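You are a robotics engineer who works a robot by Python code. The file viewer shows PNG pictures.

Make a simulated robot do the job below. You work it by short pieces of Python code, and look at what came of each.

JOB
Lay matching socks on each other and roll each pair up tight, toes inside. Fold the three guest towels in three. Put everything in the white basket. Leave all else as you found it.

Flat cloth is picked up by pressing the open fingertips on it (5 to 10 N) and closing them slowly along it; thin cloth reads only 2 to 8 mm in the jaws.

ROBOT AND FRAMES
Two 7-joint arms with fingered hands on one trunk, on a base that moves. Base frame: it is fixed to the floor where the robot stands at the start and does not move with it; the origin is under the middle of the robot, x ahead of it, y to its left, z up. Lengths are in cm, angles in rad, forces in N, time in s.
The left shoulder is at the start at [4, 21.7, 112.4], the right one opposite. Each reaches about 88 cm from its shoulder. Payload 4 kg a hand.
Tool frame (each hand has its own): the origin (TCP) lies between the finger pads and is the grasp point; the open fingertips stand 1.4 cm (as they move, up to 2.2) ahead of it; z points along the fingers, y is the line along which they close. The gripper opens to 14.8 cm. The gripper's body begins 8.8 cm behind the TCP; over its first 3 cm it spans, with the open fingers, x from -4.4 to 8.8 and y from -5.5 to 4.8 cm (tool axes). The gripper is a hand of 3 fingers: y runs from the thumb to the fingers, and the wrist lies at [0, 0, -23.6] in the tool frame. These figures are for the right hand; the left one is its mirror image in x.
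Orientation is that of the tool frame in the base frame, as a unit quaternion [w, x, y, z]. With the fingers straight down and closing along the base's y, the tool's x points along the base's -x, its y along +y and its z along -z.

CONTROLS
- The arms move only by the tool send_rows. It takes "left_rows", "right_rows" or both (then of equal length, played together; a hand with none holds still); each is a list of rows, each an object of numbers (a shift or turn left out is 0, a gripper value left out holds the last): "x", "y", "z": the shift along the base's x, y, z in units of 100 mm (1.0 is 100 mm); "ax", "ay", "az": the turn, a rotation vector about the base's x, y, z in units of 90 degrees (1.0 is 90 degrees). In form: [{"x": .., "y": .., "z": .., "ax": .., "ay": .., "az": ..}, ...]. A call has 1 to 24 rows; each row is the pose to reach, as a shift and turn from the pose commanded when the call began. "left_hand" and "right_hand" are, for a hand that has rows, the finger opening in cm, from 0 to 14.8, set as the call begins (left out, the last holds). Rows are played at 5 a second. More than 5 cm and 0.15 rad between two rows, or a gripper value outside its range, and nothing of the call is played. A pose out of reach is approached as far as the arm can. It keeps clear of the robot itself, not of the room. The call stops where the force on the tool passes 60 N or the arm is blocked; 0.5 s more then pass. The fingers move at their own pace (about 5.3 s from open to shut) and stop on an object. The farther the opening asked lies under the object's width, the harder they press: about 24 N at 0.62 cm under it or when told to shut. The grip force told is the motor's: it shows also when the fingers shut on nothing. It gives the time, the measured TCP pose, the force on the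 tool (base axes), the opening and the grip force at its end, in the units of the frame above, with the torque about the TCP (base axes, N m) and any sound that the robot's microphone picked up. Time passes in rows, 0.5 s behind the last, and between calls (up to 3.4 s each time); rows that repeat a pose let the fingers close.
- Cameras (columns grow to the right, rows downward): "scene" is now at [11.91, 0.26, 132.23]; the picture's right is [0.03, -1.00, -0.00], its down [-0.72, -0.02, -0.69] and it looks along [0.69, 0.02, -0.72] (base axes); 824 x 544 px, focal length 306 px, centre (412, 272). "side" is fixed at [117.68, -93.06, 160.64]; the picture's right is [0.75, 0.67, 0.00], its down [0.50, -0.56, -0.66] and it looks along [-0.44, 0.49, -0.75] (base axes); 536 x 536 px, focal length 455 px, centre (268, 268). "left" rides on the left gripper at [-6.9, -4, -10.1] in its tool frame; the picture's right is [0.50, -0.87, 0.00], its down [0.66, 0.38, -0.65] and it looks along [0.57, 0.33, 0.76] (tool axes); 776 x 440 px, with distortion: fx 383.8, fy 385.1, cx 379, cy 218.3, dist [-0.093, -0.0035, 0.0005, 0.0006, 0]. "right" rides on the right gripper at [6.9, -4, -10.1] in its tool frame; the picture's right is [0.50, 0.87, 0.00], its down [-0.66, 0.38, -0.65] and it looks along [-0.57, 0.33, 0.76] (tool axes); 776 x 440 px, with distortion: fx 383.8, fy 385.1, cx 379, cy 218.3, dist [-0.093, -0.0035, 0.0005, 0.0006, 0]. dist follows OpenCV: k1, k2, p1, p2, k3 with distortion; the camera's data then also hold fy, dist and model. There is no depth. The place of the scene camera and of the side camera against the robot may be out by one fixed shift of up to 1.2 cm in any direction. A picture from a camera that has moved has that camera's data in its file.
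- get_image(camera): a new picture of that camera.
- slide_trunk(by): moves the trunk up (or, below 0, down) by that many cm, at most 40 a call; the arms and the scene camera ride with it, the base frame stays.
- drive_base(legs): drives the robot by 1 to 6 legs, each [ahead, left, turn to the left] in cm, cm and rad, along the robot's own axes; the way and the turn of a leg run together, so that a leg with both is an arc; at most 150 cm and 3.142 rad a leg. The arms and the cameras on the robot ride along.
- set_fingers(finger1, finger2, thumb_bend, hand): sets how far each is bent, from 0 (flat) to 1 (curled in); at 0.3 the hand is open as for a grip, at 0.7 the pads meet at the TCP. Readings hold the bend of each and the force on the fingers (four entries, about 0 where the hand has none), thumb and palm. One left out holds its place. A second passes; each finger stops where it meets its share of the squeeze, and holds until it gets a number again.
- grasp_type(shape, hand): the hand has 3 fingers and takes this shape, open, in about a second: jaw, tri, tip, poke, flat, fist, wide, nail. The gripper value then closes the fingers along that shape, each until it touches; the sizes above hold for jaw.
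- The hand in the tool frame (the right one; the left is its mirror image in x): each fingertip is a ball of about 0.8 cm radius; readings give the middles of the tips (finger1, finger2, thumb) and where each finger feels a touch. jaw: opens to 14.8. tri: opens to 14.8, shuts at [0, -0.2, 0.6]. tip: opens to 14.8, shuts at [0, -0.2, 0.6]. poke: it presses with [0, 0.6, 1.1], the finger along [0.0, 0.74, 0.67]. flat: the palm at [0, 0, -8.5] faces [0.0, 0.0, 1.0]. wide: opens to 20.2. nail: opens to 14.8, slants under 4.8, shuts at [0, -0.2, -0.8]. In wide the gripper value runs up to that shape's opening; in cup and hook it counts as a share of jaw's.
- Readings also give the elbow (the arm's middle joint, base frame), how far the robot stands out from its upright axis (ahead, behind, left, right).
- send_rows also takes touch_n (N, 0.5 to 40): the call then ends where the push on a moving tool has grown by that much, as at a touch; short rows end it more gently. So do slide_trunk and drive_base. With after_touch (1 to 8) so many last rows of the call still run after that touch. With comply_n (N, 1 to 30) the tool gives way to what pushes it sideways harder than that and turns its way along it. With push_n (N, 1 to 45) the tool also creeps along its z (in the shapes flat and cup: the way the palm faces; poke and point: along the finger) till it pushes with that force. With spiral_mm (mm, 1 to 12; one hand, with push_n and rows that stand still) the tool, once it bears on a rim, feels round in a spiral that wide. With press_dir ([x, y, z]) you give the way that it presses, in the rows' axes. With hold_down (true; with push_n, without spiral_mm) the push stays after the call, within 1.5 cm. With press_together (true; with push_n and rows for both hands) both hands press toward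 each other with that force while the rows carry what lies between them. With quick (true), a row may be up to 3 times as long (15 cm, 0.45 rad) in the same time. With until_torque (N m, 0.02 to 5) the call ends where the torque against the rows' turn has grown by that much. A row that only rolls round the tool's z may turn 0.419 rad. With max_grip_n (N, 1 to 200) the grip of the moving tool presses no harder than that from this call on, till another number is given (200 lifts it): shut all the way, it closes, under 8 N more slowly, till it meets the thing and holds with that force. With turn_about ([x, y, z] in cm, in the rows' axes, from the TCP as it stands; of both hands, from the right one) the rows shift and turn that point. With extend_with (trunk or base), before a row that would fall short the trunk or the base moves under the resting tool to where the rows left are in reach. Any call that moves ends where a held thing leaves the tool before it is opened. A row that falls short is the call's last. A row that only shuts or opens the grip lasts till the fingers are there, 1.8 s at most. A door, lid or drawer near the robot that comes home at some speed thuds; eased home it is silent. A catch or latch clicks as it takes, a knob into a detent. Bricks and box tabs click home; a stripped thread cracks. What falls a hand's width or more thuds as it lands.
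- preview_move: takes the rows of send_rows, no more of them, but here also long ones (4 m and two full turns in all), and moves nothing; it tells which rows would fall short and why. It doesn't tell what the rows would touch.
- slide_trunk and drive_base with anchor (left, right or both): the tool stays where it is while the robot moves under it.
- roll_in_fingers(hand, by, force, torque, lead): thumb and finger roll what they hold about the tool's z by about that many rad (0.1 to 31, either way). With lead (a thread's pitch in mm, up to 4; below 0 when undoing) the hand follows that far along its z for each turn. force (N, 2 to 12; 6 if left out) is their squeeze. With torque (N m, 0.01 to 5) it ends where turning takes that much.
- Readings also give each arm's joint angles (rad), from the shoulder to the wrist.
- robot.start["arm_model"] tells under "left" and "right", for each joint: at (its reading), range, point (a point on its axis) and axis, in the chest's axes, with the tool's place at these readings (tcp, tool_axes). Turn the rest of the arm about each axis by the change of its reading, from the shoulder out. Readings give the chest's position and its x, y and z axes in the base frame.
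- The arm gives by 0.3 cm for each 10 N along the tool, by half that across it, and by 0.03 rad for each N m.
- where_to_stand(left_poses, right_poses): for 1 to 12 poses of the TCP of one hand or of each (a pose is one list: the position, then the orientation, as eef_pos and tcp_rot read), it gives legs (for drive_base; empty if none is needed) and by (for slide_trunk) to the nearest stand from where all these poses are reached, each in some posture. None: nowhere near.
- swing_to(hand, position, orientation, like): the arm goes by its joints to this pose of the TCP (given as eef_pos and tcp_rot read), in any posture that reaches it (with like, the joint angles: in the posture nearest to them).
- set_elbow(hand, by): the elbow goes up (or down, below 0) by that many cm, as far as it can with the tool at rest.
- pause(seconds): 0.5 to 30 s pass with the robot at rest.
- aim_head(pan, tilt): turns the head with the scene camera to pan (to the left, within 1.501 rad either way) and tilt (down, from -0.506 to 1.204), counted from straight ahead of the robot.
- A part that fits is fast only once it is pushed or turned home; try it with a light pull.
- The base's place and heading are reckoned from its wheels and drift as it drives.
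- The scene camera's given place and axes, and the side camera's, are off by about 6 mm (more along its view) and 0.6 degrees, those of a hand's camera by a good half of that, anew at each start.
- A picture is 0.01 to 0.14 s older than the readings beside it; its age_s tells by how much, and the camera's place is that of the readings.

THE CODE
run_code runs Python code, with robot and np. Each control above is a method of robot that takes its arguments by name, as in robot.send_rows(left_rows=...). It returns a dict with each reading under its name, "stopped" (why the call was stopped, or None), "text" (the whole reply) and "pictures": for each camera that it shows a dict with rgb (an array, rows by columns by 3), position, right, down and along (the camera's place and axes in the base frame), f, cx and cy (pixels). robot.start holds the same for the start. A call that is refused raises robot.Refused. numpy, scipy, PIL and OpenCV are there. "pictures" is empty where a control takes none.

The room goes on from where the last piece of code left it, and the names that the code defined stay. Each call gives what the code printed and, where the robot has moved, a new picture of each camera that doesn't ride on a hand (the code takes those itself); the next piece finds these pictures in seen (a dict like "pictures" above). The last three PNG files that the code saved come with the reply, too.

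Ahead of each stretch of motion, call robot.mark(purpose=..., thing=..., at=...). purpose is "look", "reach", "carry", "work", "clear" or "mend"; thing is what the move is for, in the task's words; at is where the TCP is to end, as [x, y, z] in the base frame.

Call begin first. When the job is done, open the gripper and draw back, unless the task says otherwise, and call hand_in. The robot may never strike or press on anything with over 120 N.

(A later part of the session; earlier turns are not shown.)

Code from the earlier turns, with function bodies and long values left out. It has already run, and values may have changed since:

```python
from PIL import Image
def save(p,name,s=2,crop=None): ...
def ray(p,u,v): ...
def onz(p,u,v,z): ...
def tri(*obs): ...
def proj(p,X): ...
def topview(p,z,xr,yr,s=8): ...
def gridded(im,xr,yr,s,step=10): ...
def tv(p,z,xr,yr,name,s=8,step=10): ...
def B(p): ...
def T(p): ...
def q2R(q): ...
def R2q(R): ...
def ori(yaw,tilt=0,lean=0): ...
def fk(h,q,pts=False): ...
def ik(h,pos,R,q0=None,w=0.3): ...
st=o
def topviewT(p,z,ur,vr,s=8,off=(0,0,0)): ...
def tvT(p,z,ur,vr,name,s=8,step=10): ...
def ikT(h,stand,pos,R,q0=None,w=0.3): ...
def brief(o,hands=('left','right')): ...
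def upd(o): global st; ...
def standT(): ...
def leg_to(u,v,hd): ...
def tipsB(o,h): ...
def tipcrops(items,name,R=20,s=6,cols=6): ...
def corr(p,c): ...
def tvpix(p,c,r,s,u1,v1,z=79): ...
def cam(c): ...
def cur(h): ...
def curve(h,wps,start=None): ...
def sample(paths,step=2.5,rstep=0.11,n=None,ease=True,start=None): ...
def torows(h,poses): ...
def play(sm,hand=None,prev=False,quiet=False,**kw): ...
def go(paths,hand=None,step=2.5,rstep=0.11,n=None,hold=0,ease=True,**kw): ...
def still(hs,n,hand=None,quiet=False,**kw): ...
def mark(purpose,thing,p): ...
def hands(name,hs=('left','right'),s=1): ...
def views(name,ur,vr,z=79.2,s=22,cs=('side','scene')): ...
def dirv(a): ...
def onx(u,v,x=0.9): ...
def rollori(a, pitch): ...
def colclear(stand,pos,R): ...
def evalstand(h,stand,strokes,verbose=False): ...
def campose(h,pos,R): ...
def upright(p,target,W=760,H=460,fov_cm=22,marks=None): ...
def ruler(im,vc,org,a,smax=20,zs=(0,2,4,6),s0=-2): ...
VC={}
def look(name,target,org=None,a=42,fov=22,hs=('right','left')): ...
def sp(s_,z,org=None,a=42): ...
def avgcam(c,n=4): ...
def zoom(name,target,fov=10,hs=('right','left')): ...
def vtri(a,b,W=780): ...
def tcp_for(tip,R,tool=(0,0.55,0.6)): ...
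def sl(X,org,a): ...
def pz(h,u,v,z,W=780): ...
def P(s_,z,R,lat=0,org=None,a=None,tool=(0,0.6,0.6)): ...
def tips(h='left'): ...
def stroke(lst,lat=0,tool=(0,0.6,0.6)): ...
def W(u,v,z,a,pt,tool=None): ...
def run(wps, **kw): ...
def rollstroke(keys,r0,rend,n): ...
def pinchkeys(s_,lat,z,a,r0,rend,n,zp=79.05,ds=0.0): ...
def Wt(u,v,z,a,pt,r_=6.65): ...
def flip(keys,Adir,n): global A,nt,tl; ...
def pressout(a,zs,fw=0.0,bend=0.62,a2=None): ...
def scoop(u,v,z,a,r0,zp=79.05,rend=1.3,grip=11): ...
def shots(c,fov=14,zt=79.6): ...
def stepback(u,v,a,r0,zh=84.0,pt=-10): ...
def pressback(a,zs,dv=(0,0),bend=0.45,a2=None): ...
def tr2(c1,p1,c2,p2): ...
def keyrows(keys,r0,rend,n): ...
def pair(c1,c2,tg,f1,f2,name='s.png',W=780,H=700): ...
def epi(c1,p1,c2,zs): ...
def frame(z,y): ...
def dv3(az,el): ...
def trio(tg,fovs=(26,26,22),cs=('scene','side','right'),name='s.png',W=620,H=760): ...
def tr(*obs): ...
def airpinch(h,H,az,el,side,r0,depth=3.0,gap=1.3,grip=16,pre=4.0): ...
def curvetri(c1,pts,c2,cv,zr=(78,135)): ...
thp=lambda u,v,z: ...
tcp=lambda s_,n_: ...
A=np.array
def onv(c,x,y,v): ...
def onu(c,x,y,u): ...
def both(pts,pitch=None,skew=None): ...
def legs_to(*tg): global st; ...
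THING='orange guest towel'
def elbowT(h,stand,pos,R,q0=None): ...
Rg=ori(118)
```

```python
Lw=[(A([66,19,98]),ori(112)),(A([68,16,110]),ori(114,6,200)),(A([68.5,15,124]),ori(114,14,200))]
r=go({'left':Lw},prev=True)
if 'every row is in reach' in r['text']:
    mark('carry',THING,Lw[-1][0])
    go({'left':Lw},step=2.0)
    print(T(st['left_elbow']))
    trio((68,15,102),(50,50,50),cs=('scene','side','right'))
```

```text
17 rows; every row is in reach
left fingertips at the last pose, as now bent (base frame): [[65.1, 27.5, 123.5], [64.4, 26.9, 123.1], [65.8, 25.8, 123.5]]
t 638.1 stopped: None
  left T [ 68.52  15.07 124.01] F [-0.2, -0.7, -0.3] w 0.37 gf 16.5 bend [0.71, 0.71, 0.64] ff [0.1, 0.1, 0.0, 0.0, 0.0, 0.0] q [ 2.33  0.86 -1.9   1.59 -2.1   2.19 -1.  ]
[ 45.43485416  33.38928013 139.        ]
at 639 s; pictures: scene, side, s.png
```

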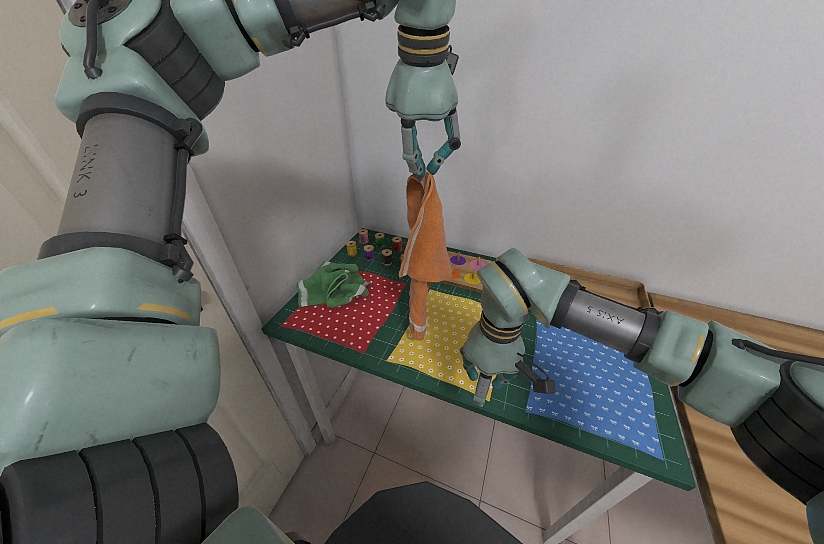

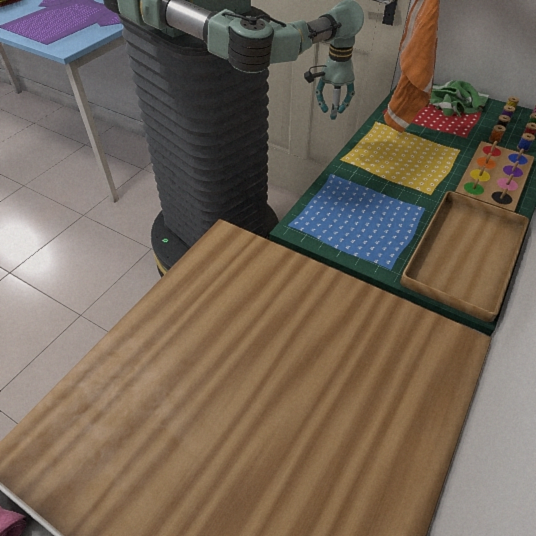

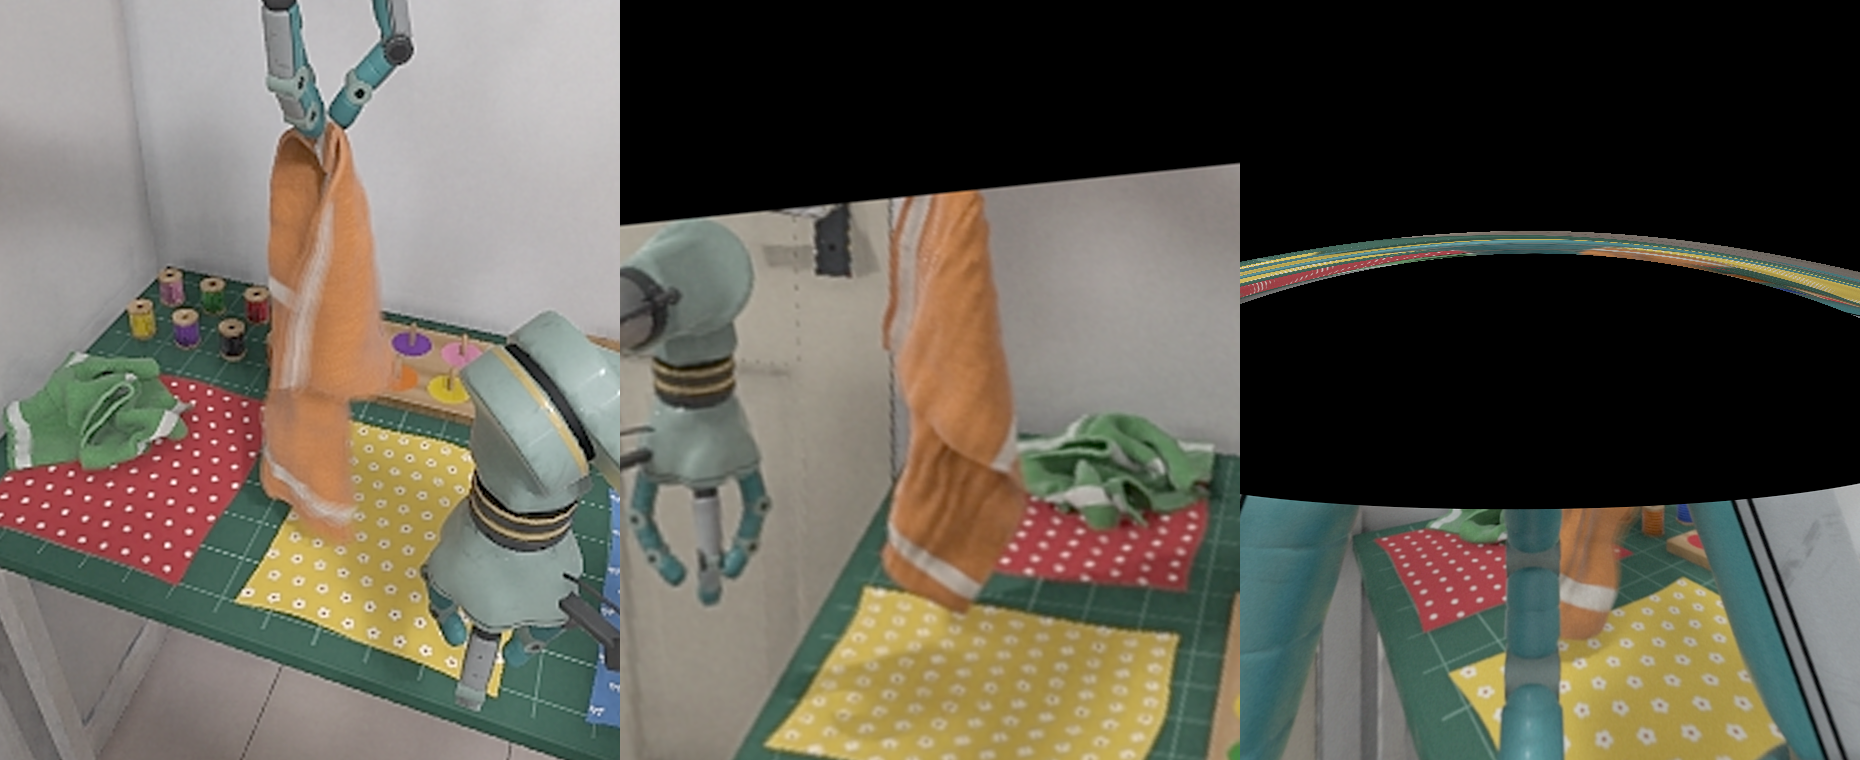

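```python
mark('carry',THING,(75.7,-71.2,124))
upd(robot.drive_base(legs=legs_to((11,-36,-39.4),(13.9,-66.5,-39.4))));brief(st);print(standT())
```

```text
t 643.6 stopped: None
  left T [ 75.03 -71.67 124.04] F [0.5, -0.2, -0.4] w 0.37 gf 16.0 bend [0.71, 0.7, 0.64] ff [0.1, 0.1, 0.1, 0.0, 0.0, 0.0] q [ 2.32  0.86 -1.89  1.59 -2.1   2.19 -1.  ]
  right T [ 55.71 -82.53  91.78] F [-0.6, -0.5, 0.1] w 3.09 gf 0.1 bend [0.62, 0.61, 0.61] ff [0.0, 0.0, 0.0, 0.0, 0.0, 0.1] q [ 1.44 -0.16 -1.6   1.4  -2.3   1.87  1.79]
(np.float64(13.41), np.float64(-66.18), np.float64(-40.05), 121.75)
at 644 s; pictures: scene, side
```

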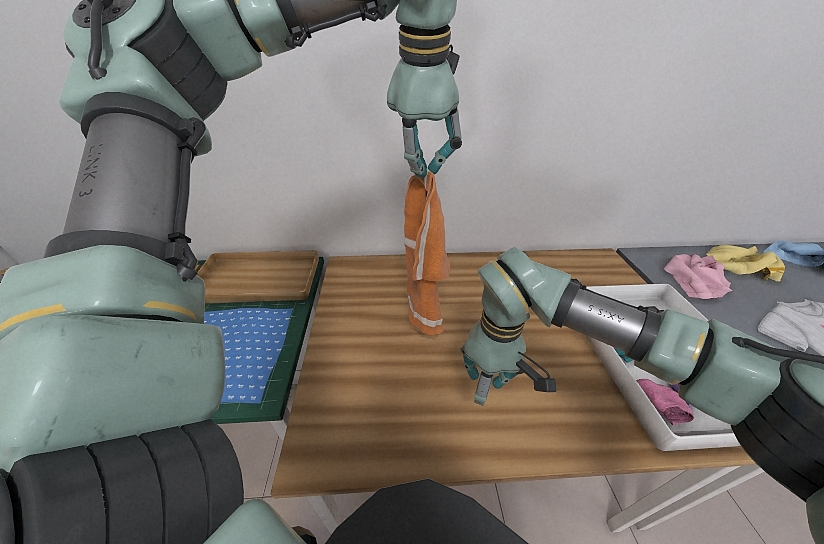

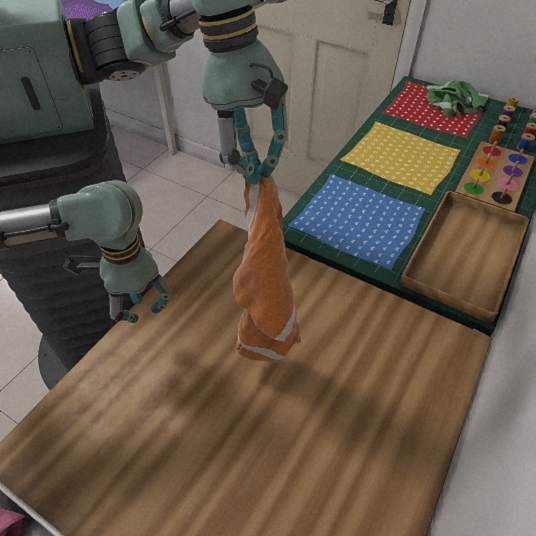

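```python
p=cur('left')[0]
trio((p[0],p[1],103),(36,36,30),cs=('scene','side','left'),H=900)
```

```text
at 646 s; pictures: s.png
```

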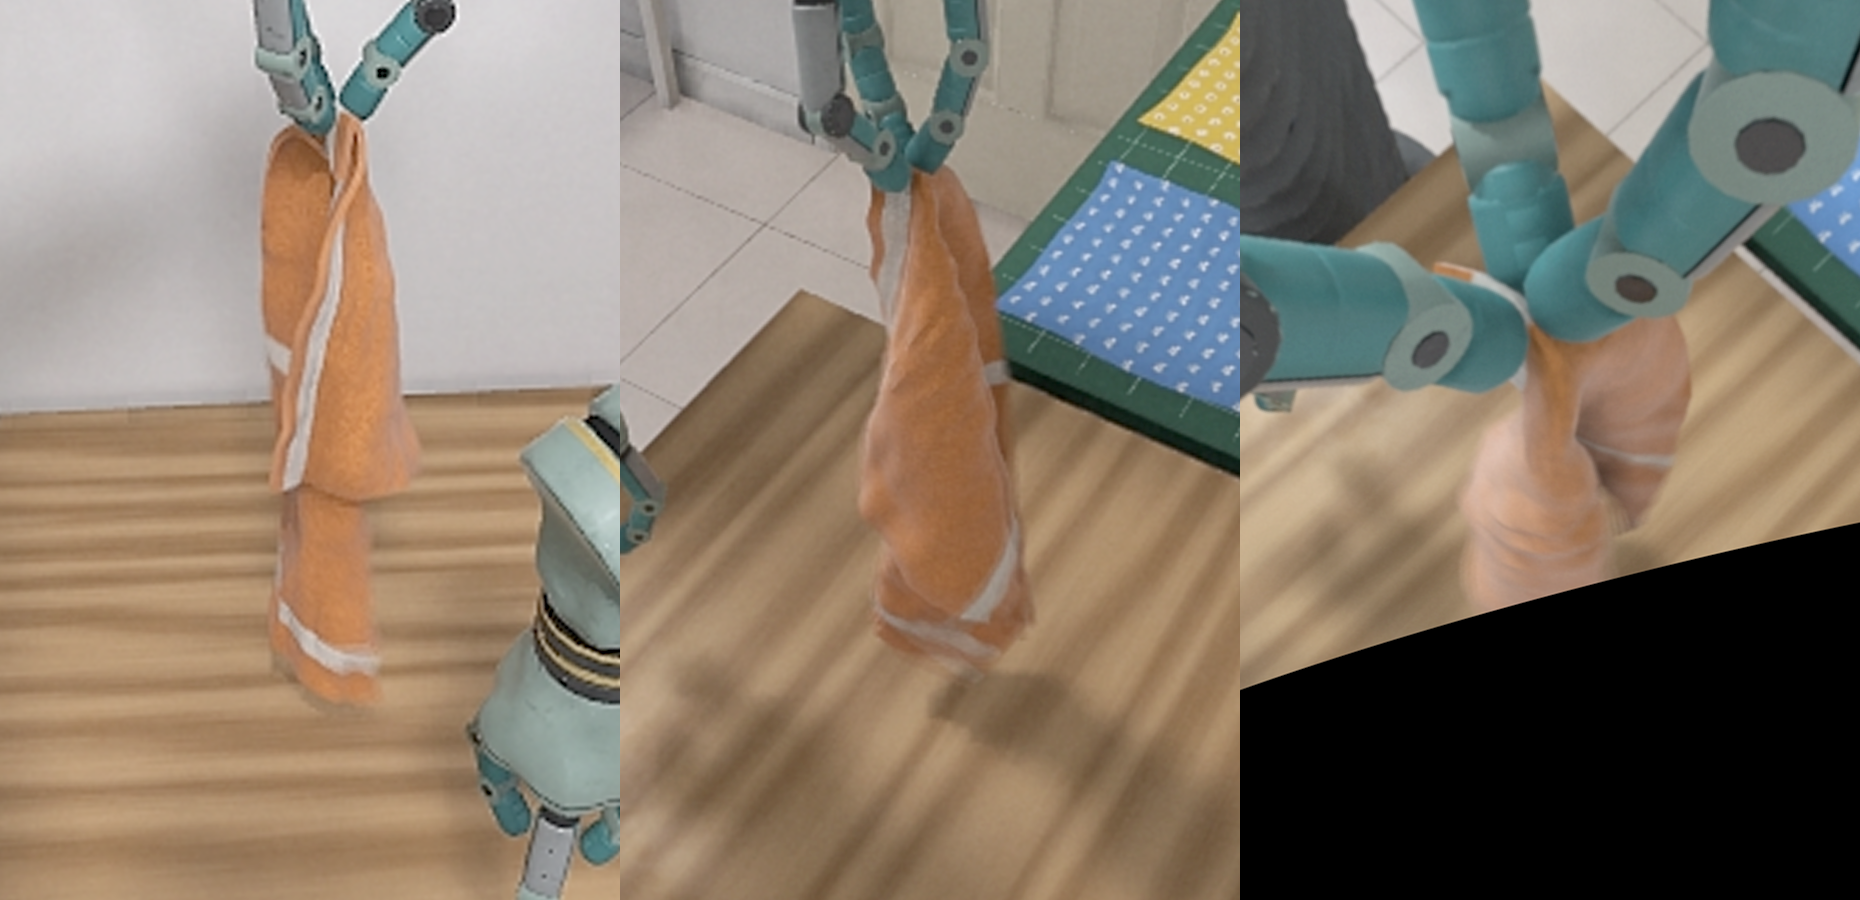

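```python
trio((p[0],p[1],94),(22,22,30),cs=('scene','side','right'),H=900)
save(avgcam('left'),'a.png',1.5)
```

```text
at 651 s; pictures: s.png, a.png
```

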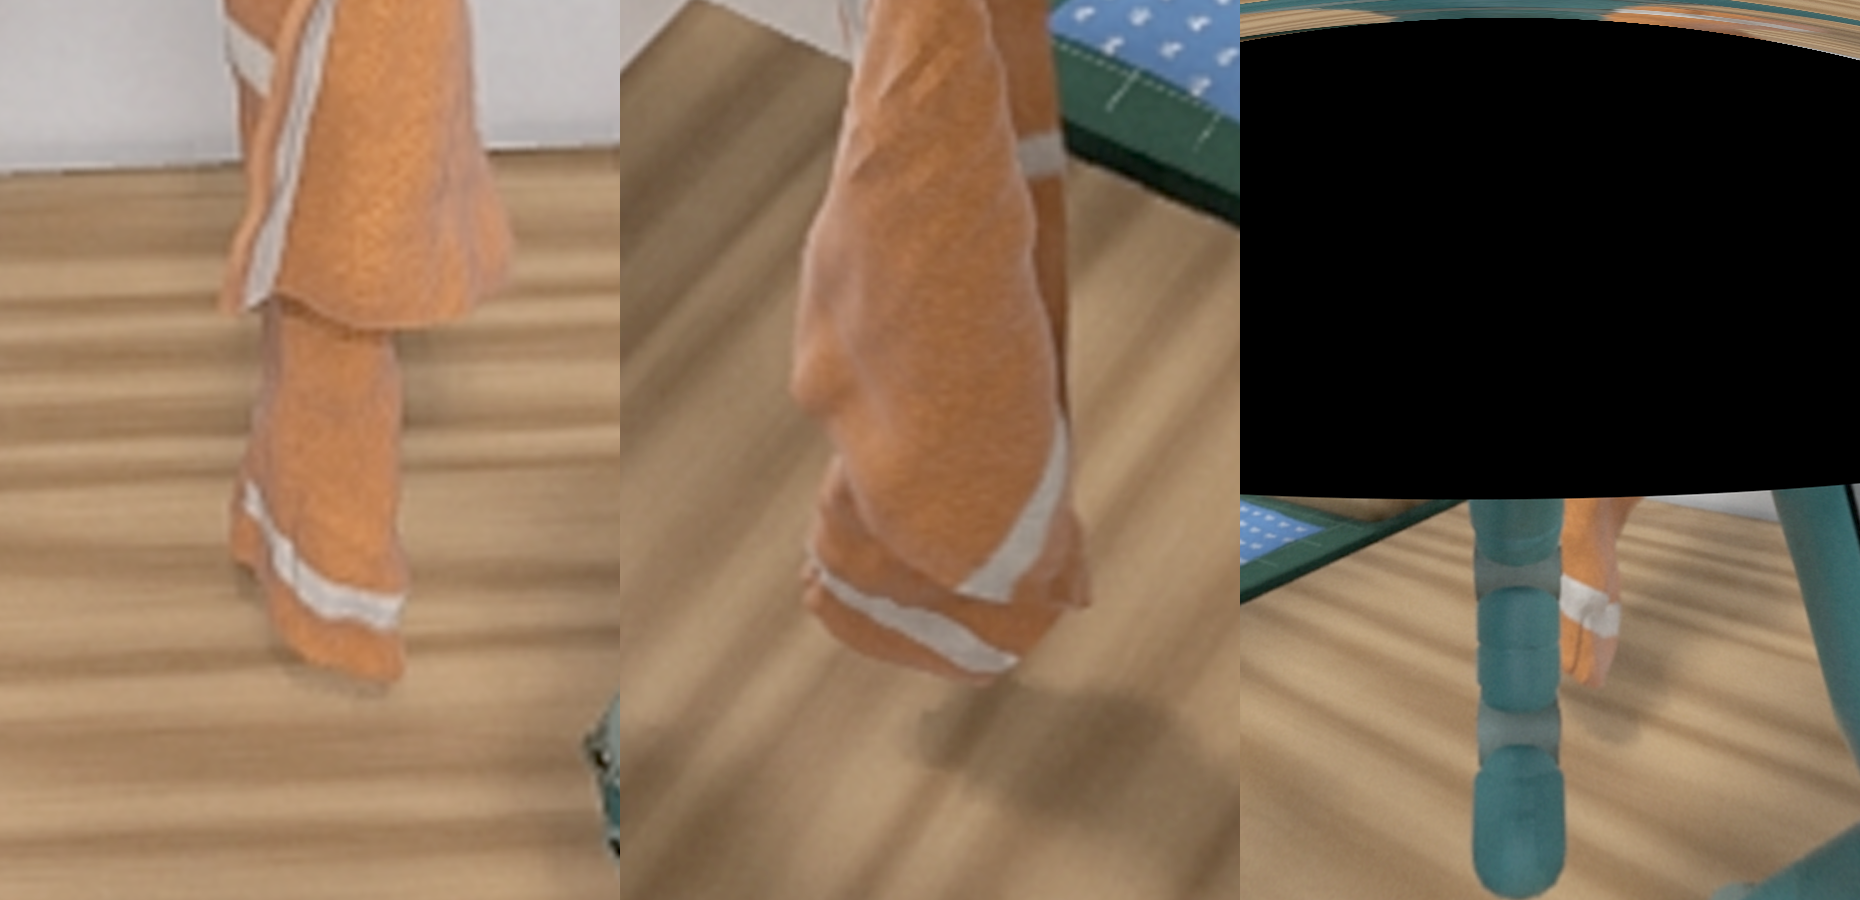

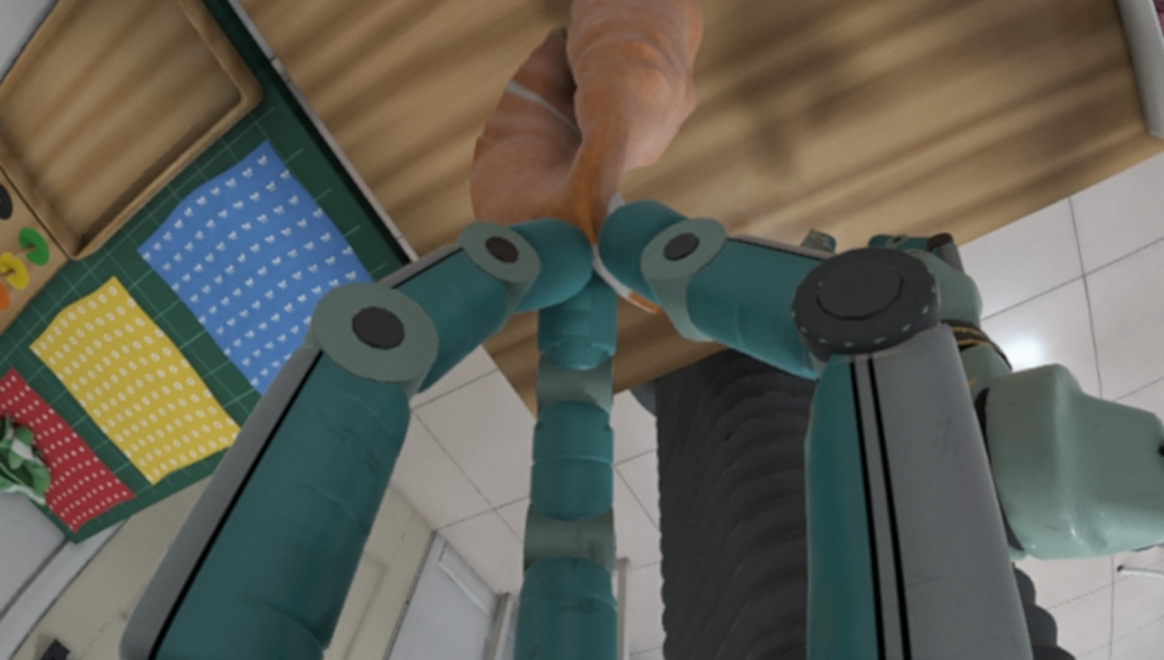

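```python
trio((p[0],p[1],94),(22,22,30),cs=('scene','side','right'),H=900)
print('D',tr(('scene',402,680),('side',1000-620,682)))
print('D stripe',tr(('scene',404,600),('side',1018-620,658)))
print('crest',tr(('scene',285,655),('side',805-620,595)),tr(('scene',300,585),('side',815-620,565)))
print('C',tr(('scene',235,560),('side',1087-620,605)))
print('A',[onu(VC['scene'],220,312,u) for u in (69,71,73)])
print('bump',tr(('scene',513,262),('side',797-620,395)))
print('midstripe BC',tr(('scene',226,20),('side',1062-620,135)))
print(cur('left')[0],cur('left')[1].as_matrix().round(2))
```

```text
D (array([ 77.19, -73.66,  79.96]), array([2.33, 2.33]))
D stripe (array([ 78.33, -73.96,  83.49]), array([2.09, 2.09]))
crest (array([ 71.77, -72.4 ,  85.  ]), array([2.14, 2.14])) (array([ 72.52, -72.86,  88.19]), array([1.96, 1.96]))
C (array([ 80.06, -68.65,  83.18]), array([0.38, 0.38]))
A [array([ 69. , -68.6, 105.8]), array([ 71. , -68.6, 104.1]), array([ 73. , -68.7, 102.4])]
bump (array([ 73.8 , -77.88, 103.26]), array([0.2, 0.2]))
midstripe BC (array([ 78.21, -69.31, 109.72]), array([0.02, 0.02]))
[ 75.03017473 -71.67075889 124.04      ] [[-0.97  0.02  0.24]
 [ 0.02  1.   -0.02]
 [-0.24 -0.02 -0.97]]
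at 653 s; pictures: s.png
```

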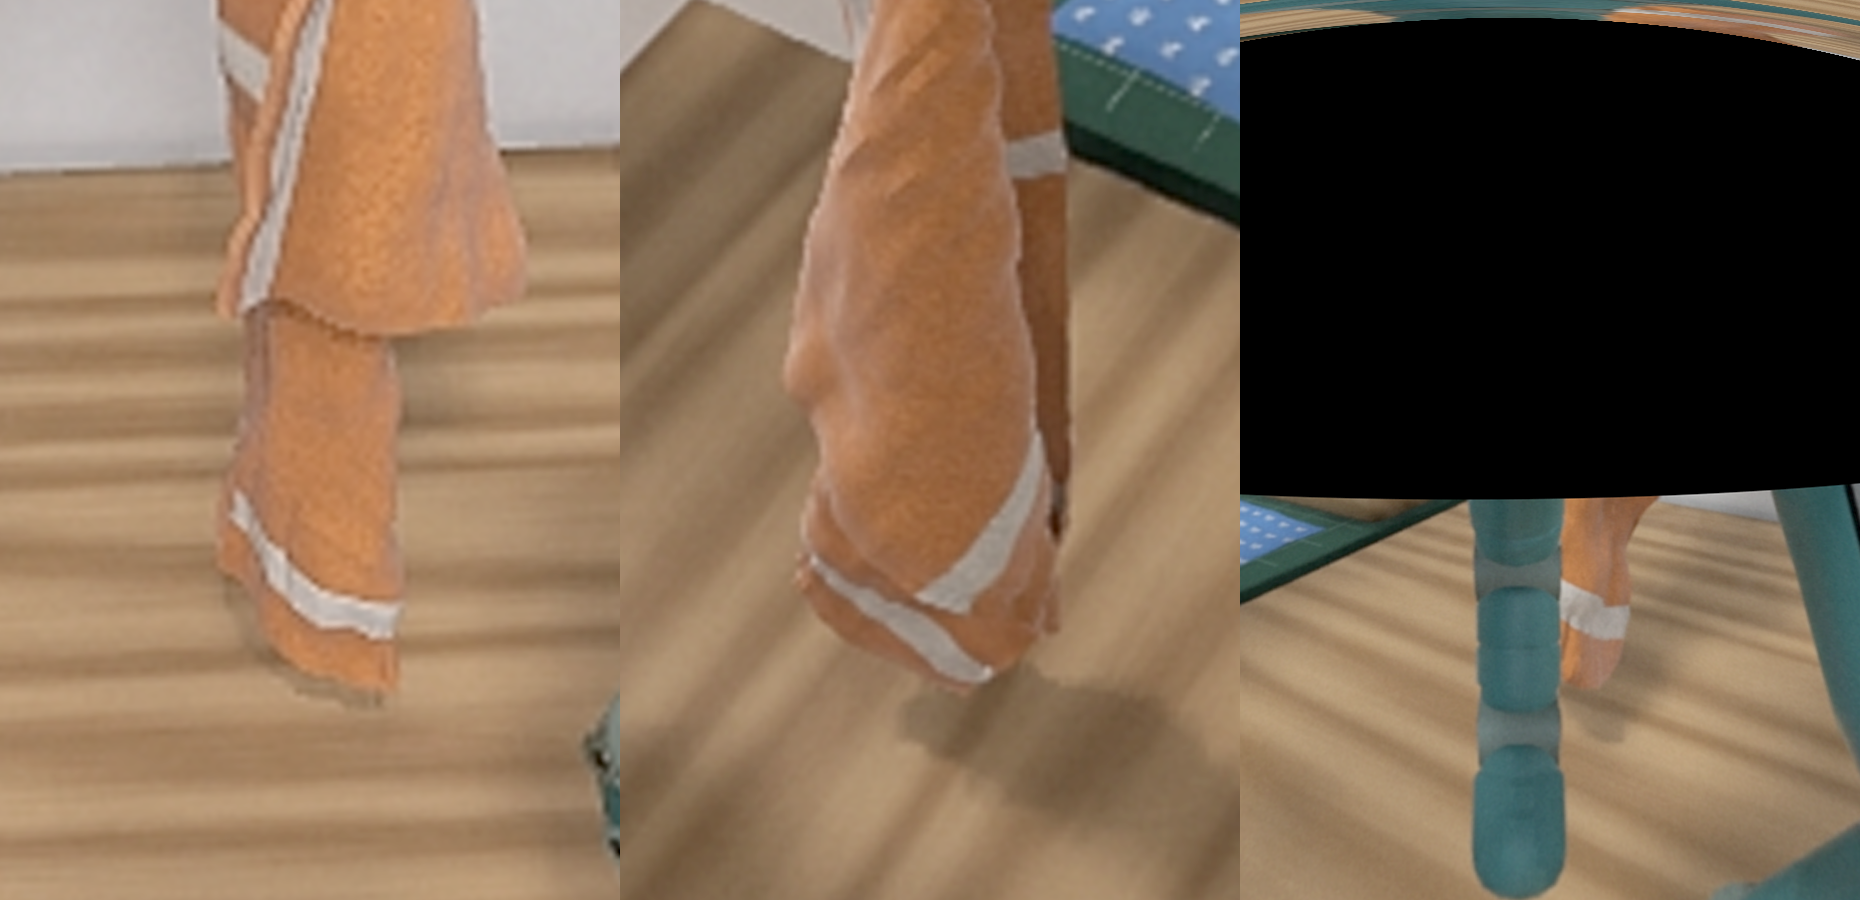

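```python
Lw=[(A([69,-86,123.5]),ori(93,14,160)),(A([65.5,-94,121.3]),ori(95,14,130))]
Rw=[(A([53,-88,93]),ori(105,2,220)),(A([50,-92,93]),ori(120,4,220))]
L2=[(A([66.3,-91,118.5]),ori(95,14,115)),(A([69,-80.5,106]),ori(95,14,90)),(A([72,-68.5,92.5]),ori(95,15,75)),(A([74,-61,85]),ori(95,15,75))]
r=go({'left':Lw+L2,'right':Rw+[Rw[-1]]*4},prev=True)
```

```text
32 rows; every row is in reach
left fingertips at the last pose, as now bent (base frame): [[84.3, -46.9, 84.3], [83.3, -47.1, 84.3], [84.3, -48.6, 84.9]]
right fingertips at the last pose, as now bent (base frame): [[63.6, -81.8, 92.3], [66.7, -79.2, 92.6], [67.5, -83.2, 92.4]]
at 653 s; pictures: scene, side
```

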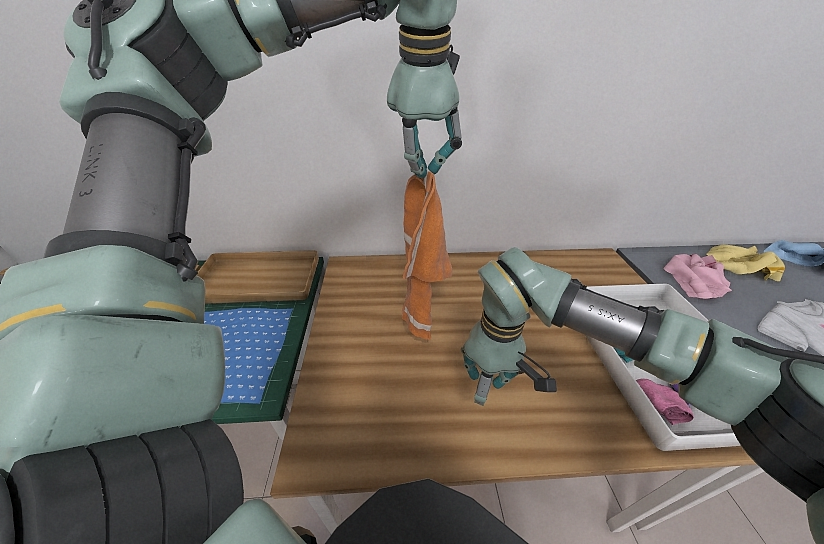

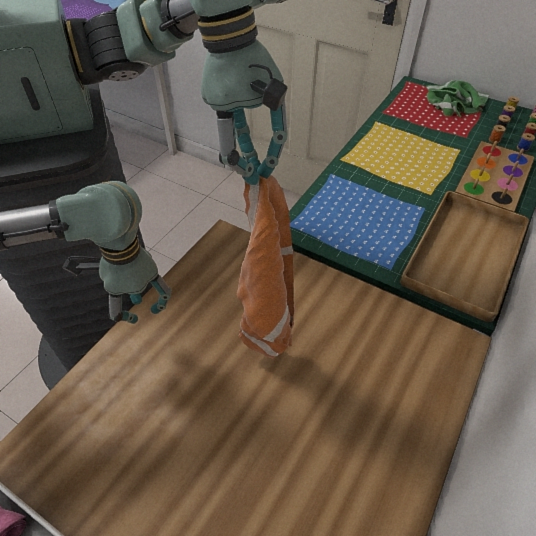

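```python
mark('work',THING,(74,-61,85))
go({'left':Lw,'right':Rw},step=2.2,quiet=True)
go({'left':L2},step=2.0)
views('c.png',(46,86),(-104,-54),z=78.8,s=18)
trio((65,-76,79),(36,36,36))
```

```text
t 663.3 stopped: None
  left T [ 74.06 -61.06  85.09] F [-0.2, -0.2, -0.1] w 0.34 gf 16.1 bend [0.71, 0.71, 0.64] ff [0.0, 0.1, 0.0, 0.0, 0.1, 0.0] q [ 1.22  1.33 -1.58  1.72 -1.86  1.23 -0.78]
at 663 s; pictures: scene, side, c.png, s.png
```

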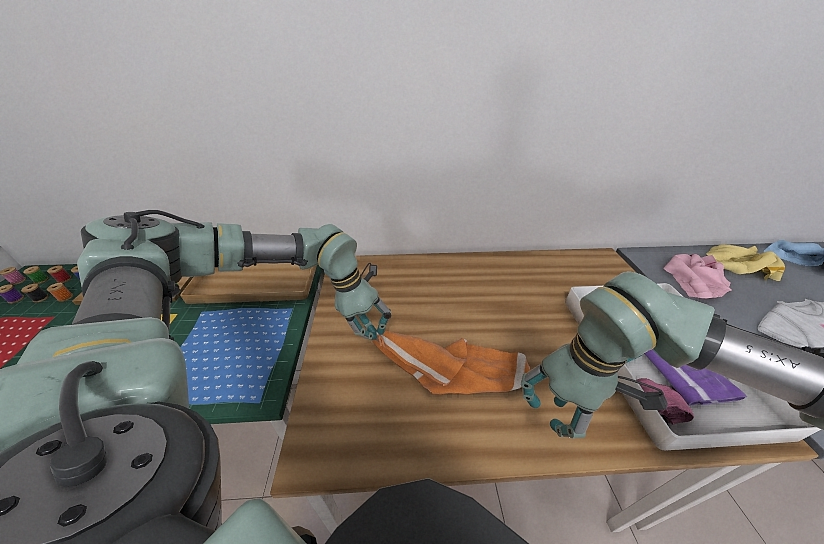

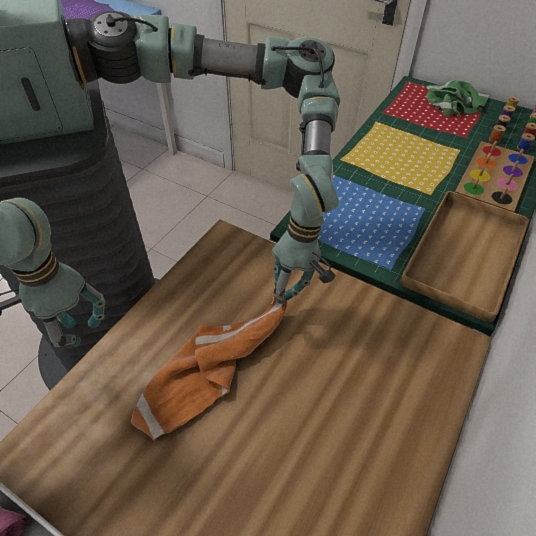

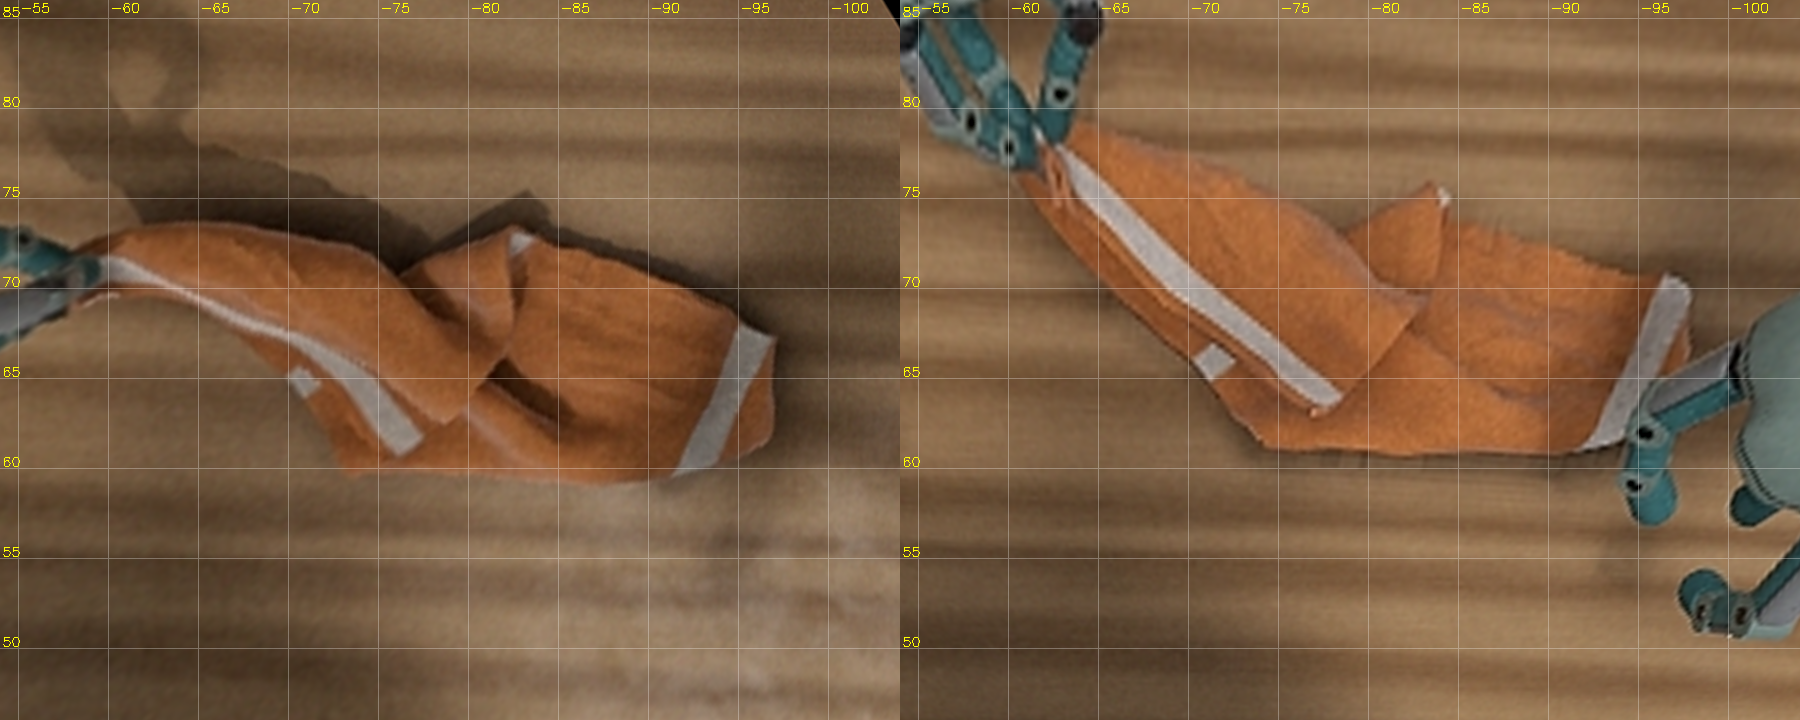

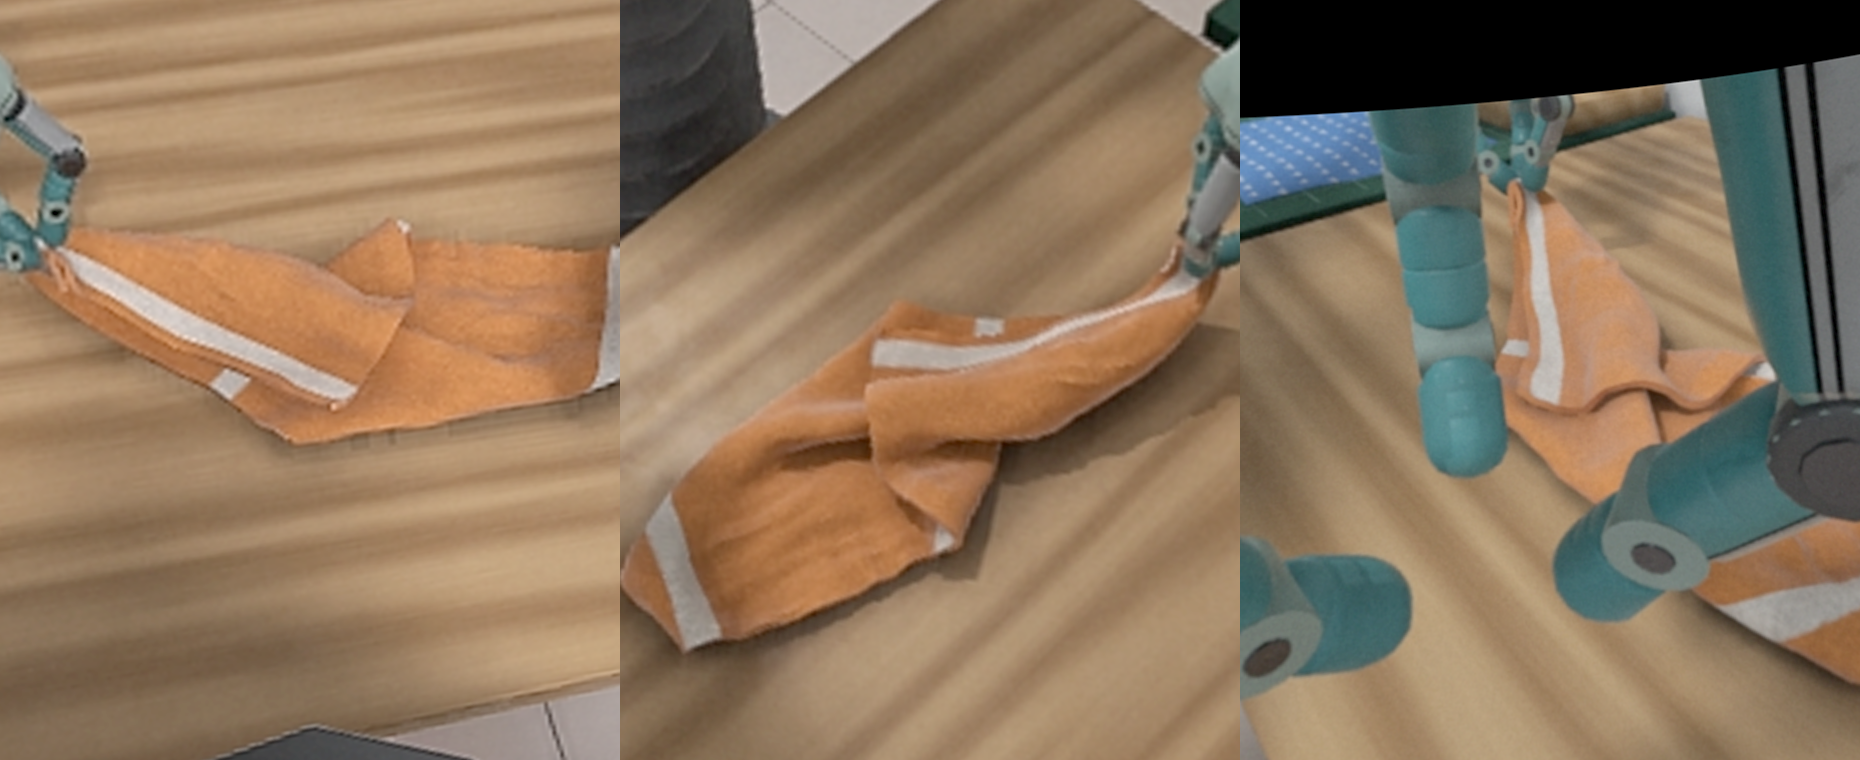

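```python
trio((64.5,-78,80),(16,16,16))
```

```text
at 663 s; pictures: s.png
```

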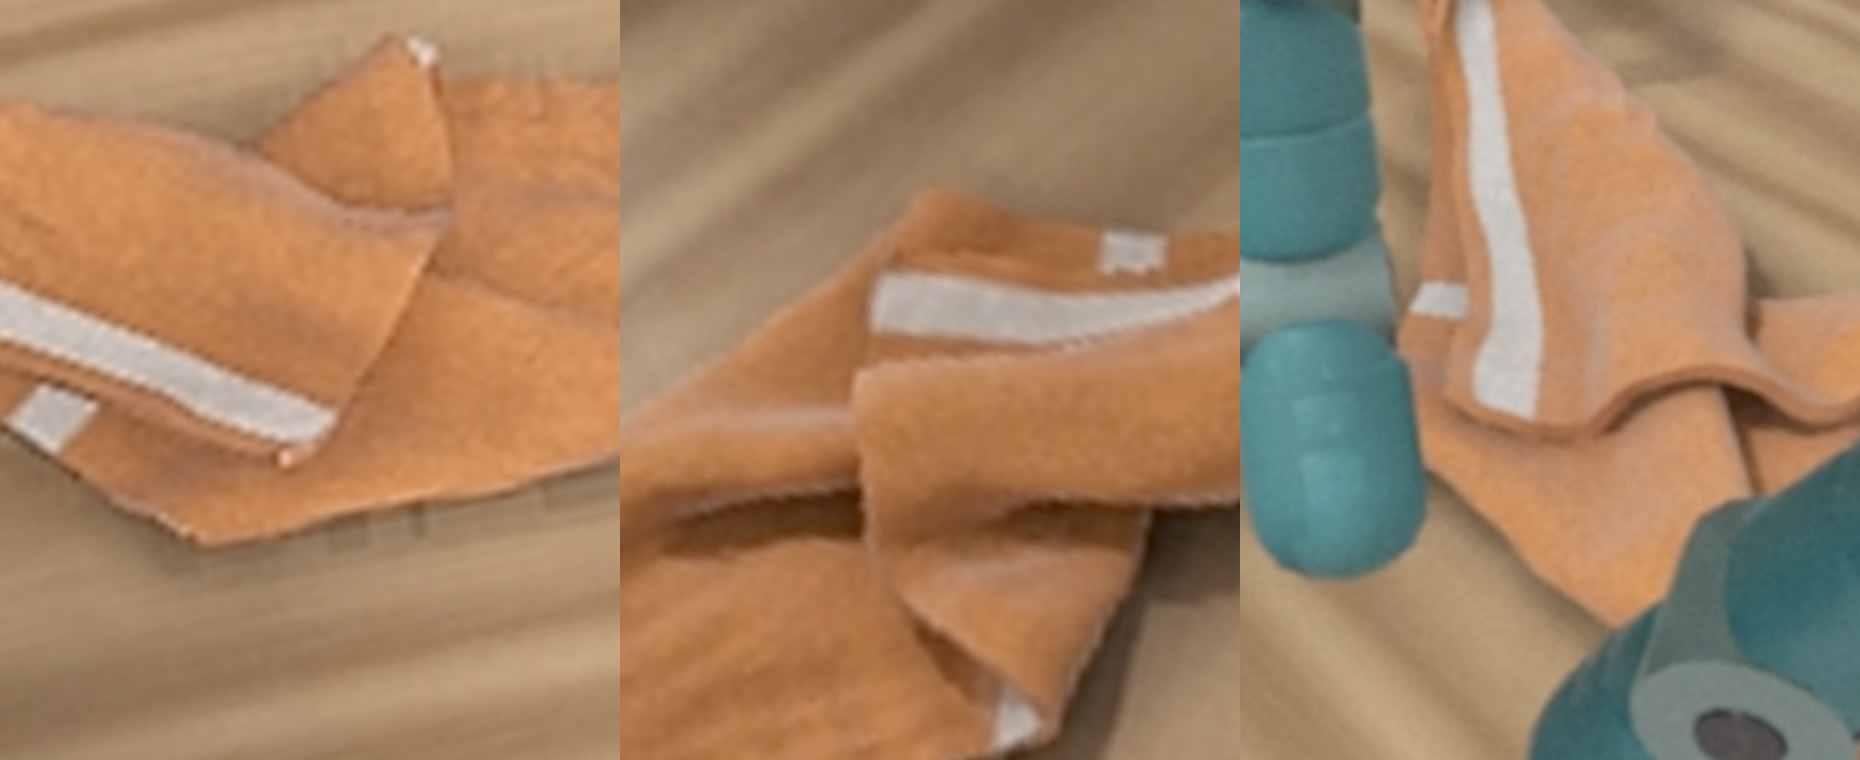

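```python
print('A',tr(('scene',288,466),('right',1445-1240,398)))
print('stripe near',tr(('scene',312,445),('side',880-620,274),('right',1477-1240,402)))
print('stripe far',tr(('scene',337,416),('side',872-620,330),('right',1535-1240,416)))
print('under corner',tr(('scene',205,545),('side',930-620,190)))
print('under stripe',tr(('scene',58,452),('side',1102-620,232),('right',1410-1240,310)))
print('arch',tr(('scene',420,260),('side',857-620,378),('right',1680-1240,374)))
print('arch2',tr(('scene',445,215),('side',865-620,500),('right',1755-1240,385)))
print('valley',tr(('scene',375,345),('right',1590-1240,432)))
print('valley2',tr(('scene',452,190),('side',895-620,595),('right',1815-1240,420)))
```

```text
A (array([ 62.09, -76.77,  80.01]), array([0.06, 0.06]))
stripe near (array([ 62. , -77.5,  80.8]), array([0.15, 0.5 , 0.55]))
stripe far (array([ 62.94, -78.53,  80.39]), array([0.23, 0.44, 0.55]))
under corner (array([ 60.36, -74.1 ,  80.33]), array([0.07, 0.07]))
under stripe (array([ 64.41, -71.46,  79.22]), array([0.21, 0.42, 0.5 ]))
arch (array([ 65.01, -81.25,  82.84]), array([0.43, 0.82, 0.96]))
arch2 (array([ 66.94, -82.52,  81.77]), array([0.4 , 0.3 , 0.45]))
valley (array([ 64.69, -79.84,  79.74]), array([0.49, 0.49]))
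valley2 (array([ 68.71, -83.25,  80.19]), array([0.43, 0.26, 0.46]))
at 663 s; pictures: none, as the robot has not moved
```

```python
Ra=rollori(335,-13)
Rw=[(A([57,-86,91]),ori(138,8,180)),(A([65.0,-79.0,87.0]),Ra)]
r=go({'right':Rw+[(A([65.8,-78.6,82.0]),Ra)]},prev=True)
if 'every row is in reach' in r['text']:
    mark('reach',THING,(65.8,-78.6,82))
    go({'right':Rw},step=2.2)
    upd(robot.set_fingers(hand='right',finger1=0.68,finger2=0.68,thumb_bend=0.51))
    print(T(tipsB(st,'right')).round(2))
    trio((66,-79.5,81),(16,16,16))
```

```text
12 rows; right hand would fall short: row 10, 11, 12 (row 10: joint 2 at its end (1 is at the shoulder); short by 0.6 cm and 0.0 rad; no clear posture reaches the last pose from here; it does with the base 10.0 cm ahead and 0.0 to the left; it does with the tool turned by [-0.07, -0.262, 0.0] rad about the base axes; with extend_with the robot looks for a place from which the rows are in reach)
right fingertips at the last pose, as now bent (base frame): [[77.5, -67.0, 81.2], [78.5, -63.1, 81.2], [81.4, -65.9, 82.0]]
at 663 s; pictures: scene, side
```

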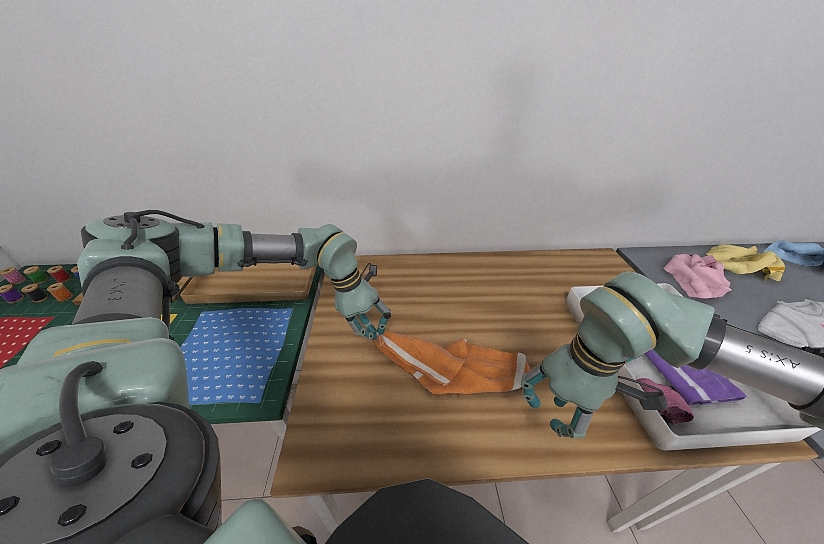

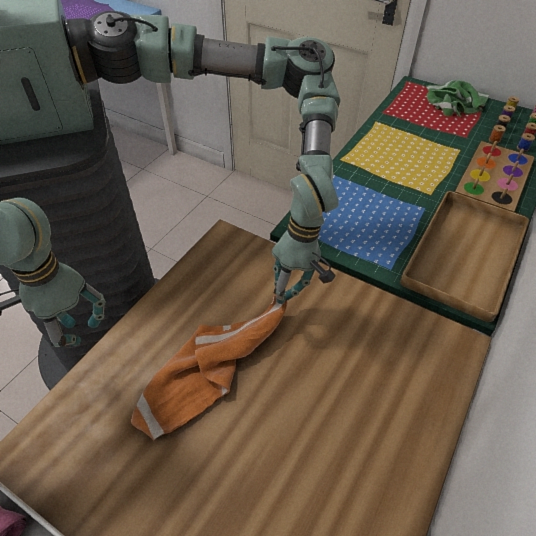

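```python
Ra=ori(155,19,210)
Rw=[(A([57,-86,91]),ori(138,10,210)),(A([64.3,-79.7,86.8]),Ra)]
r=go({'right':Rw+[(A([66.8,-78.6,81.5]),Ra)]},prev=True)
if 'every row is in reach' in r['text']:
    mark('reach',THING,(65.8,-78.6,82))
    go({'right':Rw},step=2.2)
    upd(robot.set_fingers(hand='right',finger1=0.68,finger2=0.68,thumb_bend=0.51))
    print(T(tipsB(st,'right')).round(2))
    trio((66,-79.5,81),(16,16,16))
```

```text
12 rows; every row is in reach
right fingertips at the last pose, as now bent (base frame): [[78.6, -66.6, 80.2], [79.5, -62.8, 81.3], [82.4, -65.7, 81.4]]
t 666.1 stopped: None
  right T [ 64.29 -79.78  86.83] F [-0.6, -0.1, -1.4] w 3.09 gf 0.1 bend [0.62, 0.61, 0.61] ff [0.1, 0.1, 0.0, 0.0, 0.1, 0.0] q [ 1.33 -0.19 -1.65  1.22 -2.23  1.34  0.81]
[[ 63.49 -80.33  85.9 ]
 [ 64.4  -78.41  86.44]
 [ 68.31 -81.54  87.02]]
at 667 s; pictures: scene, side, s.png
```

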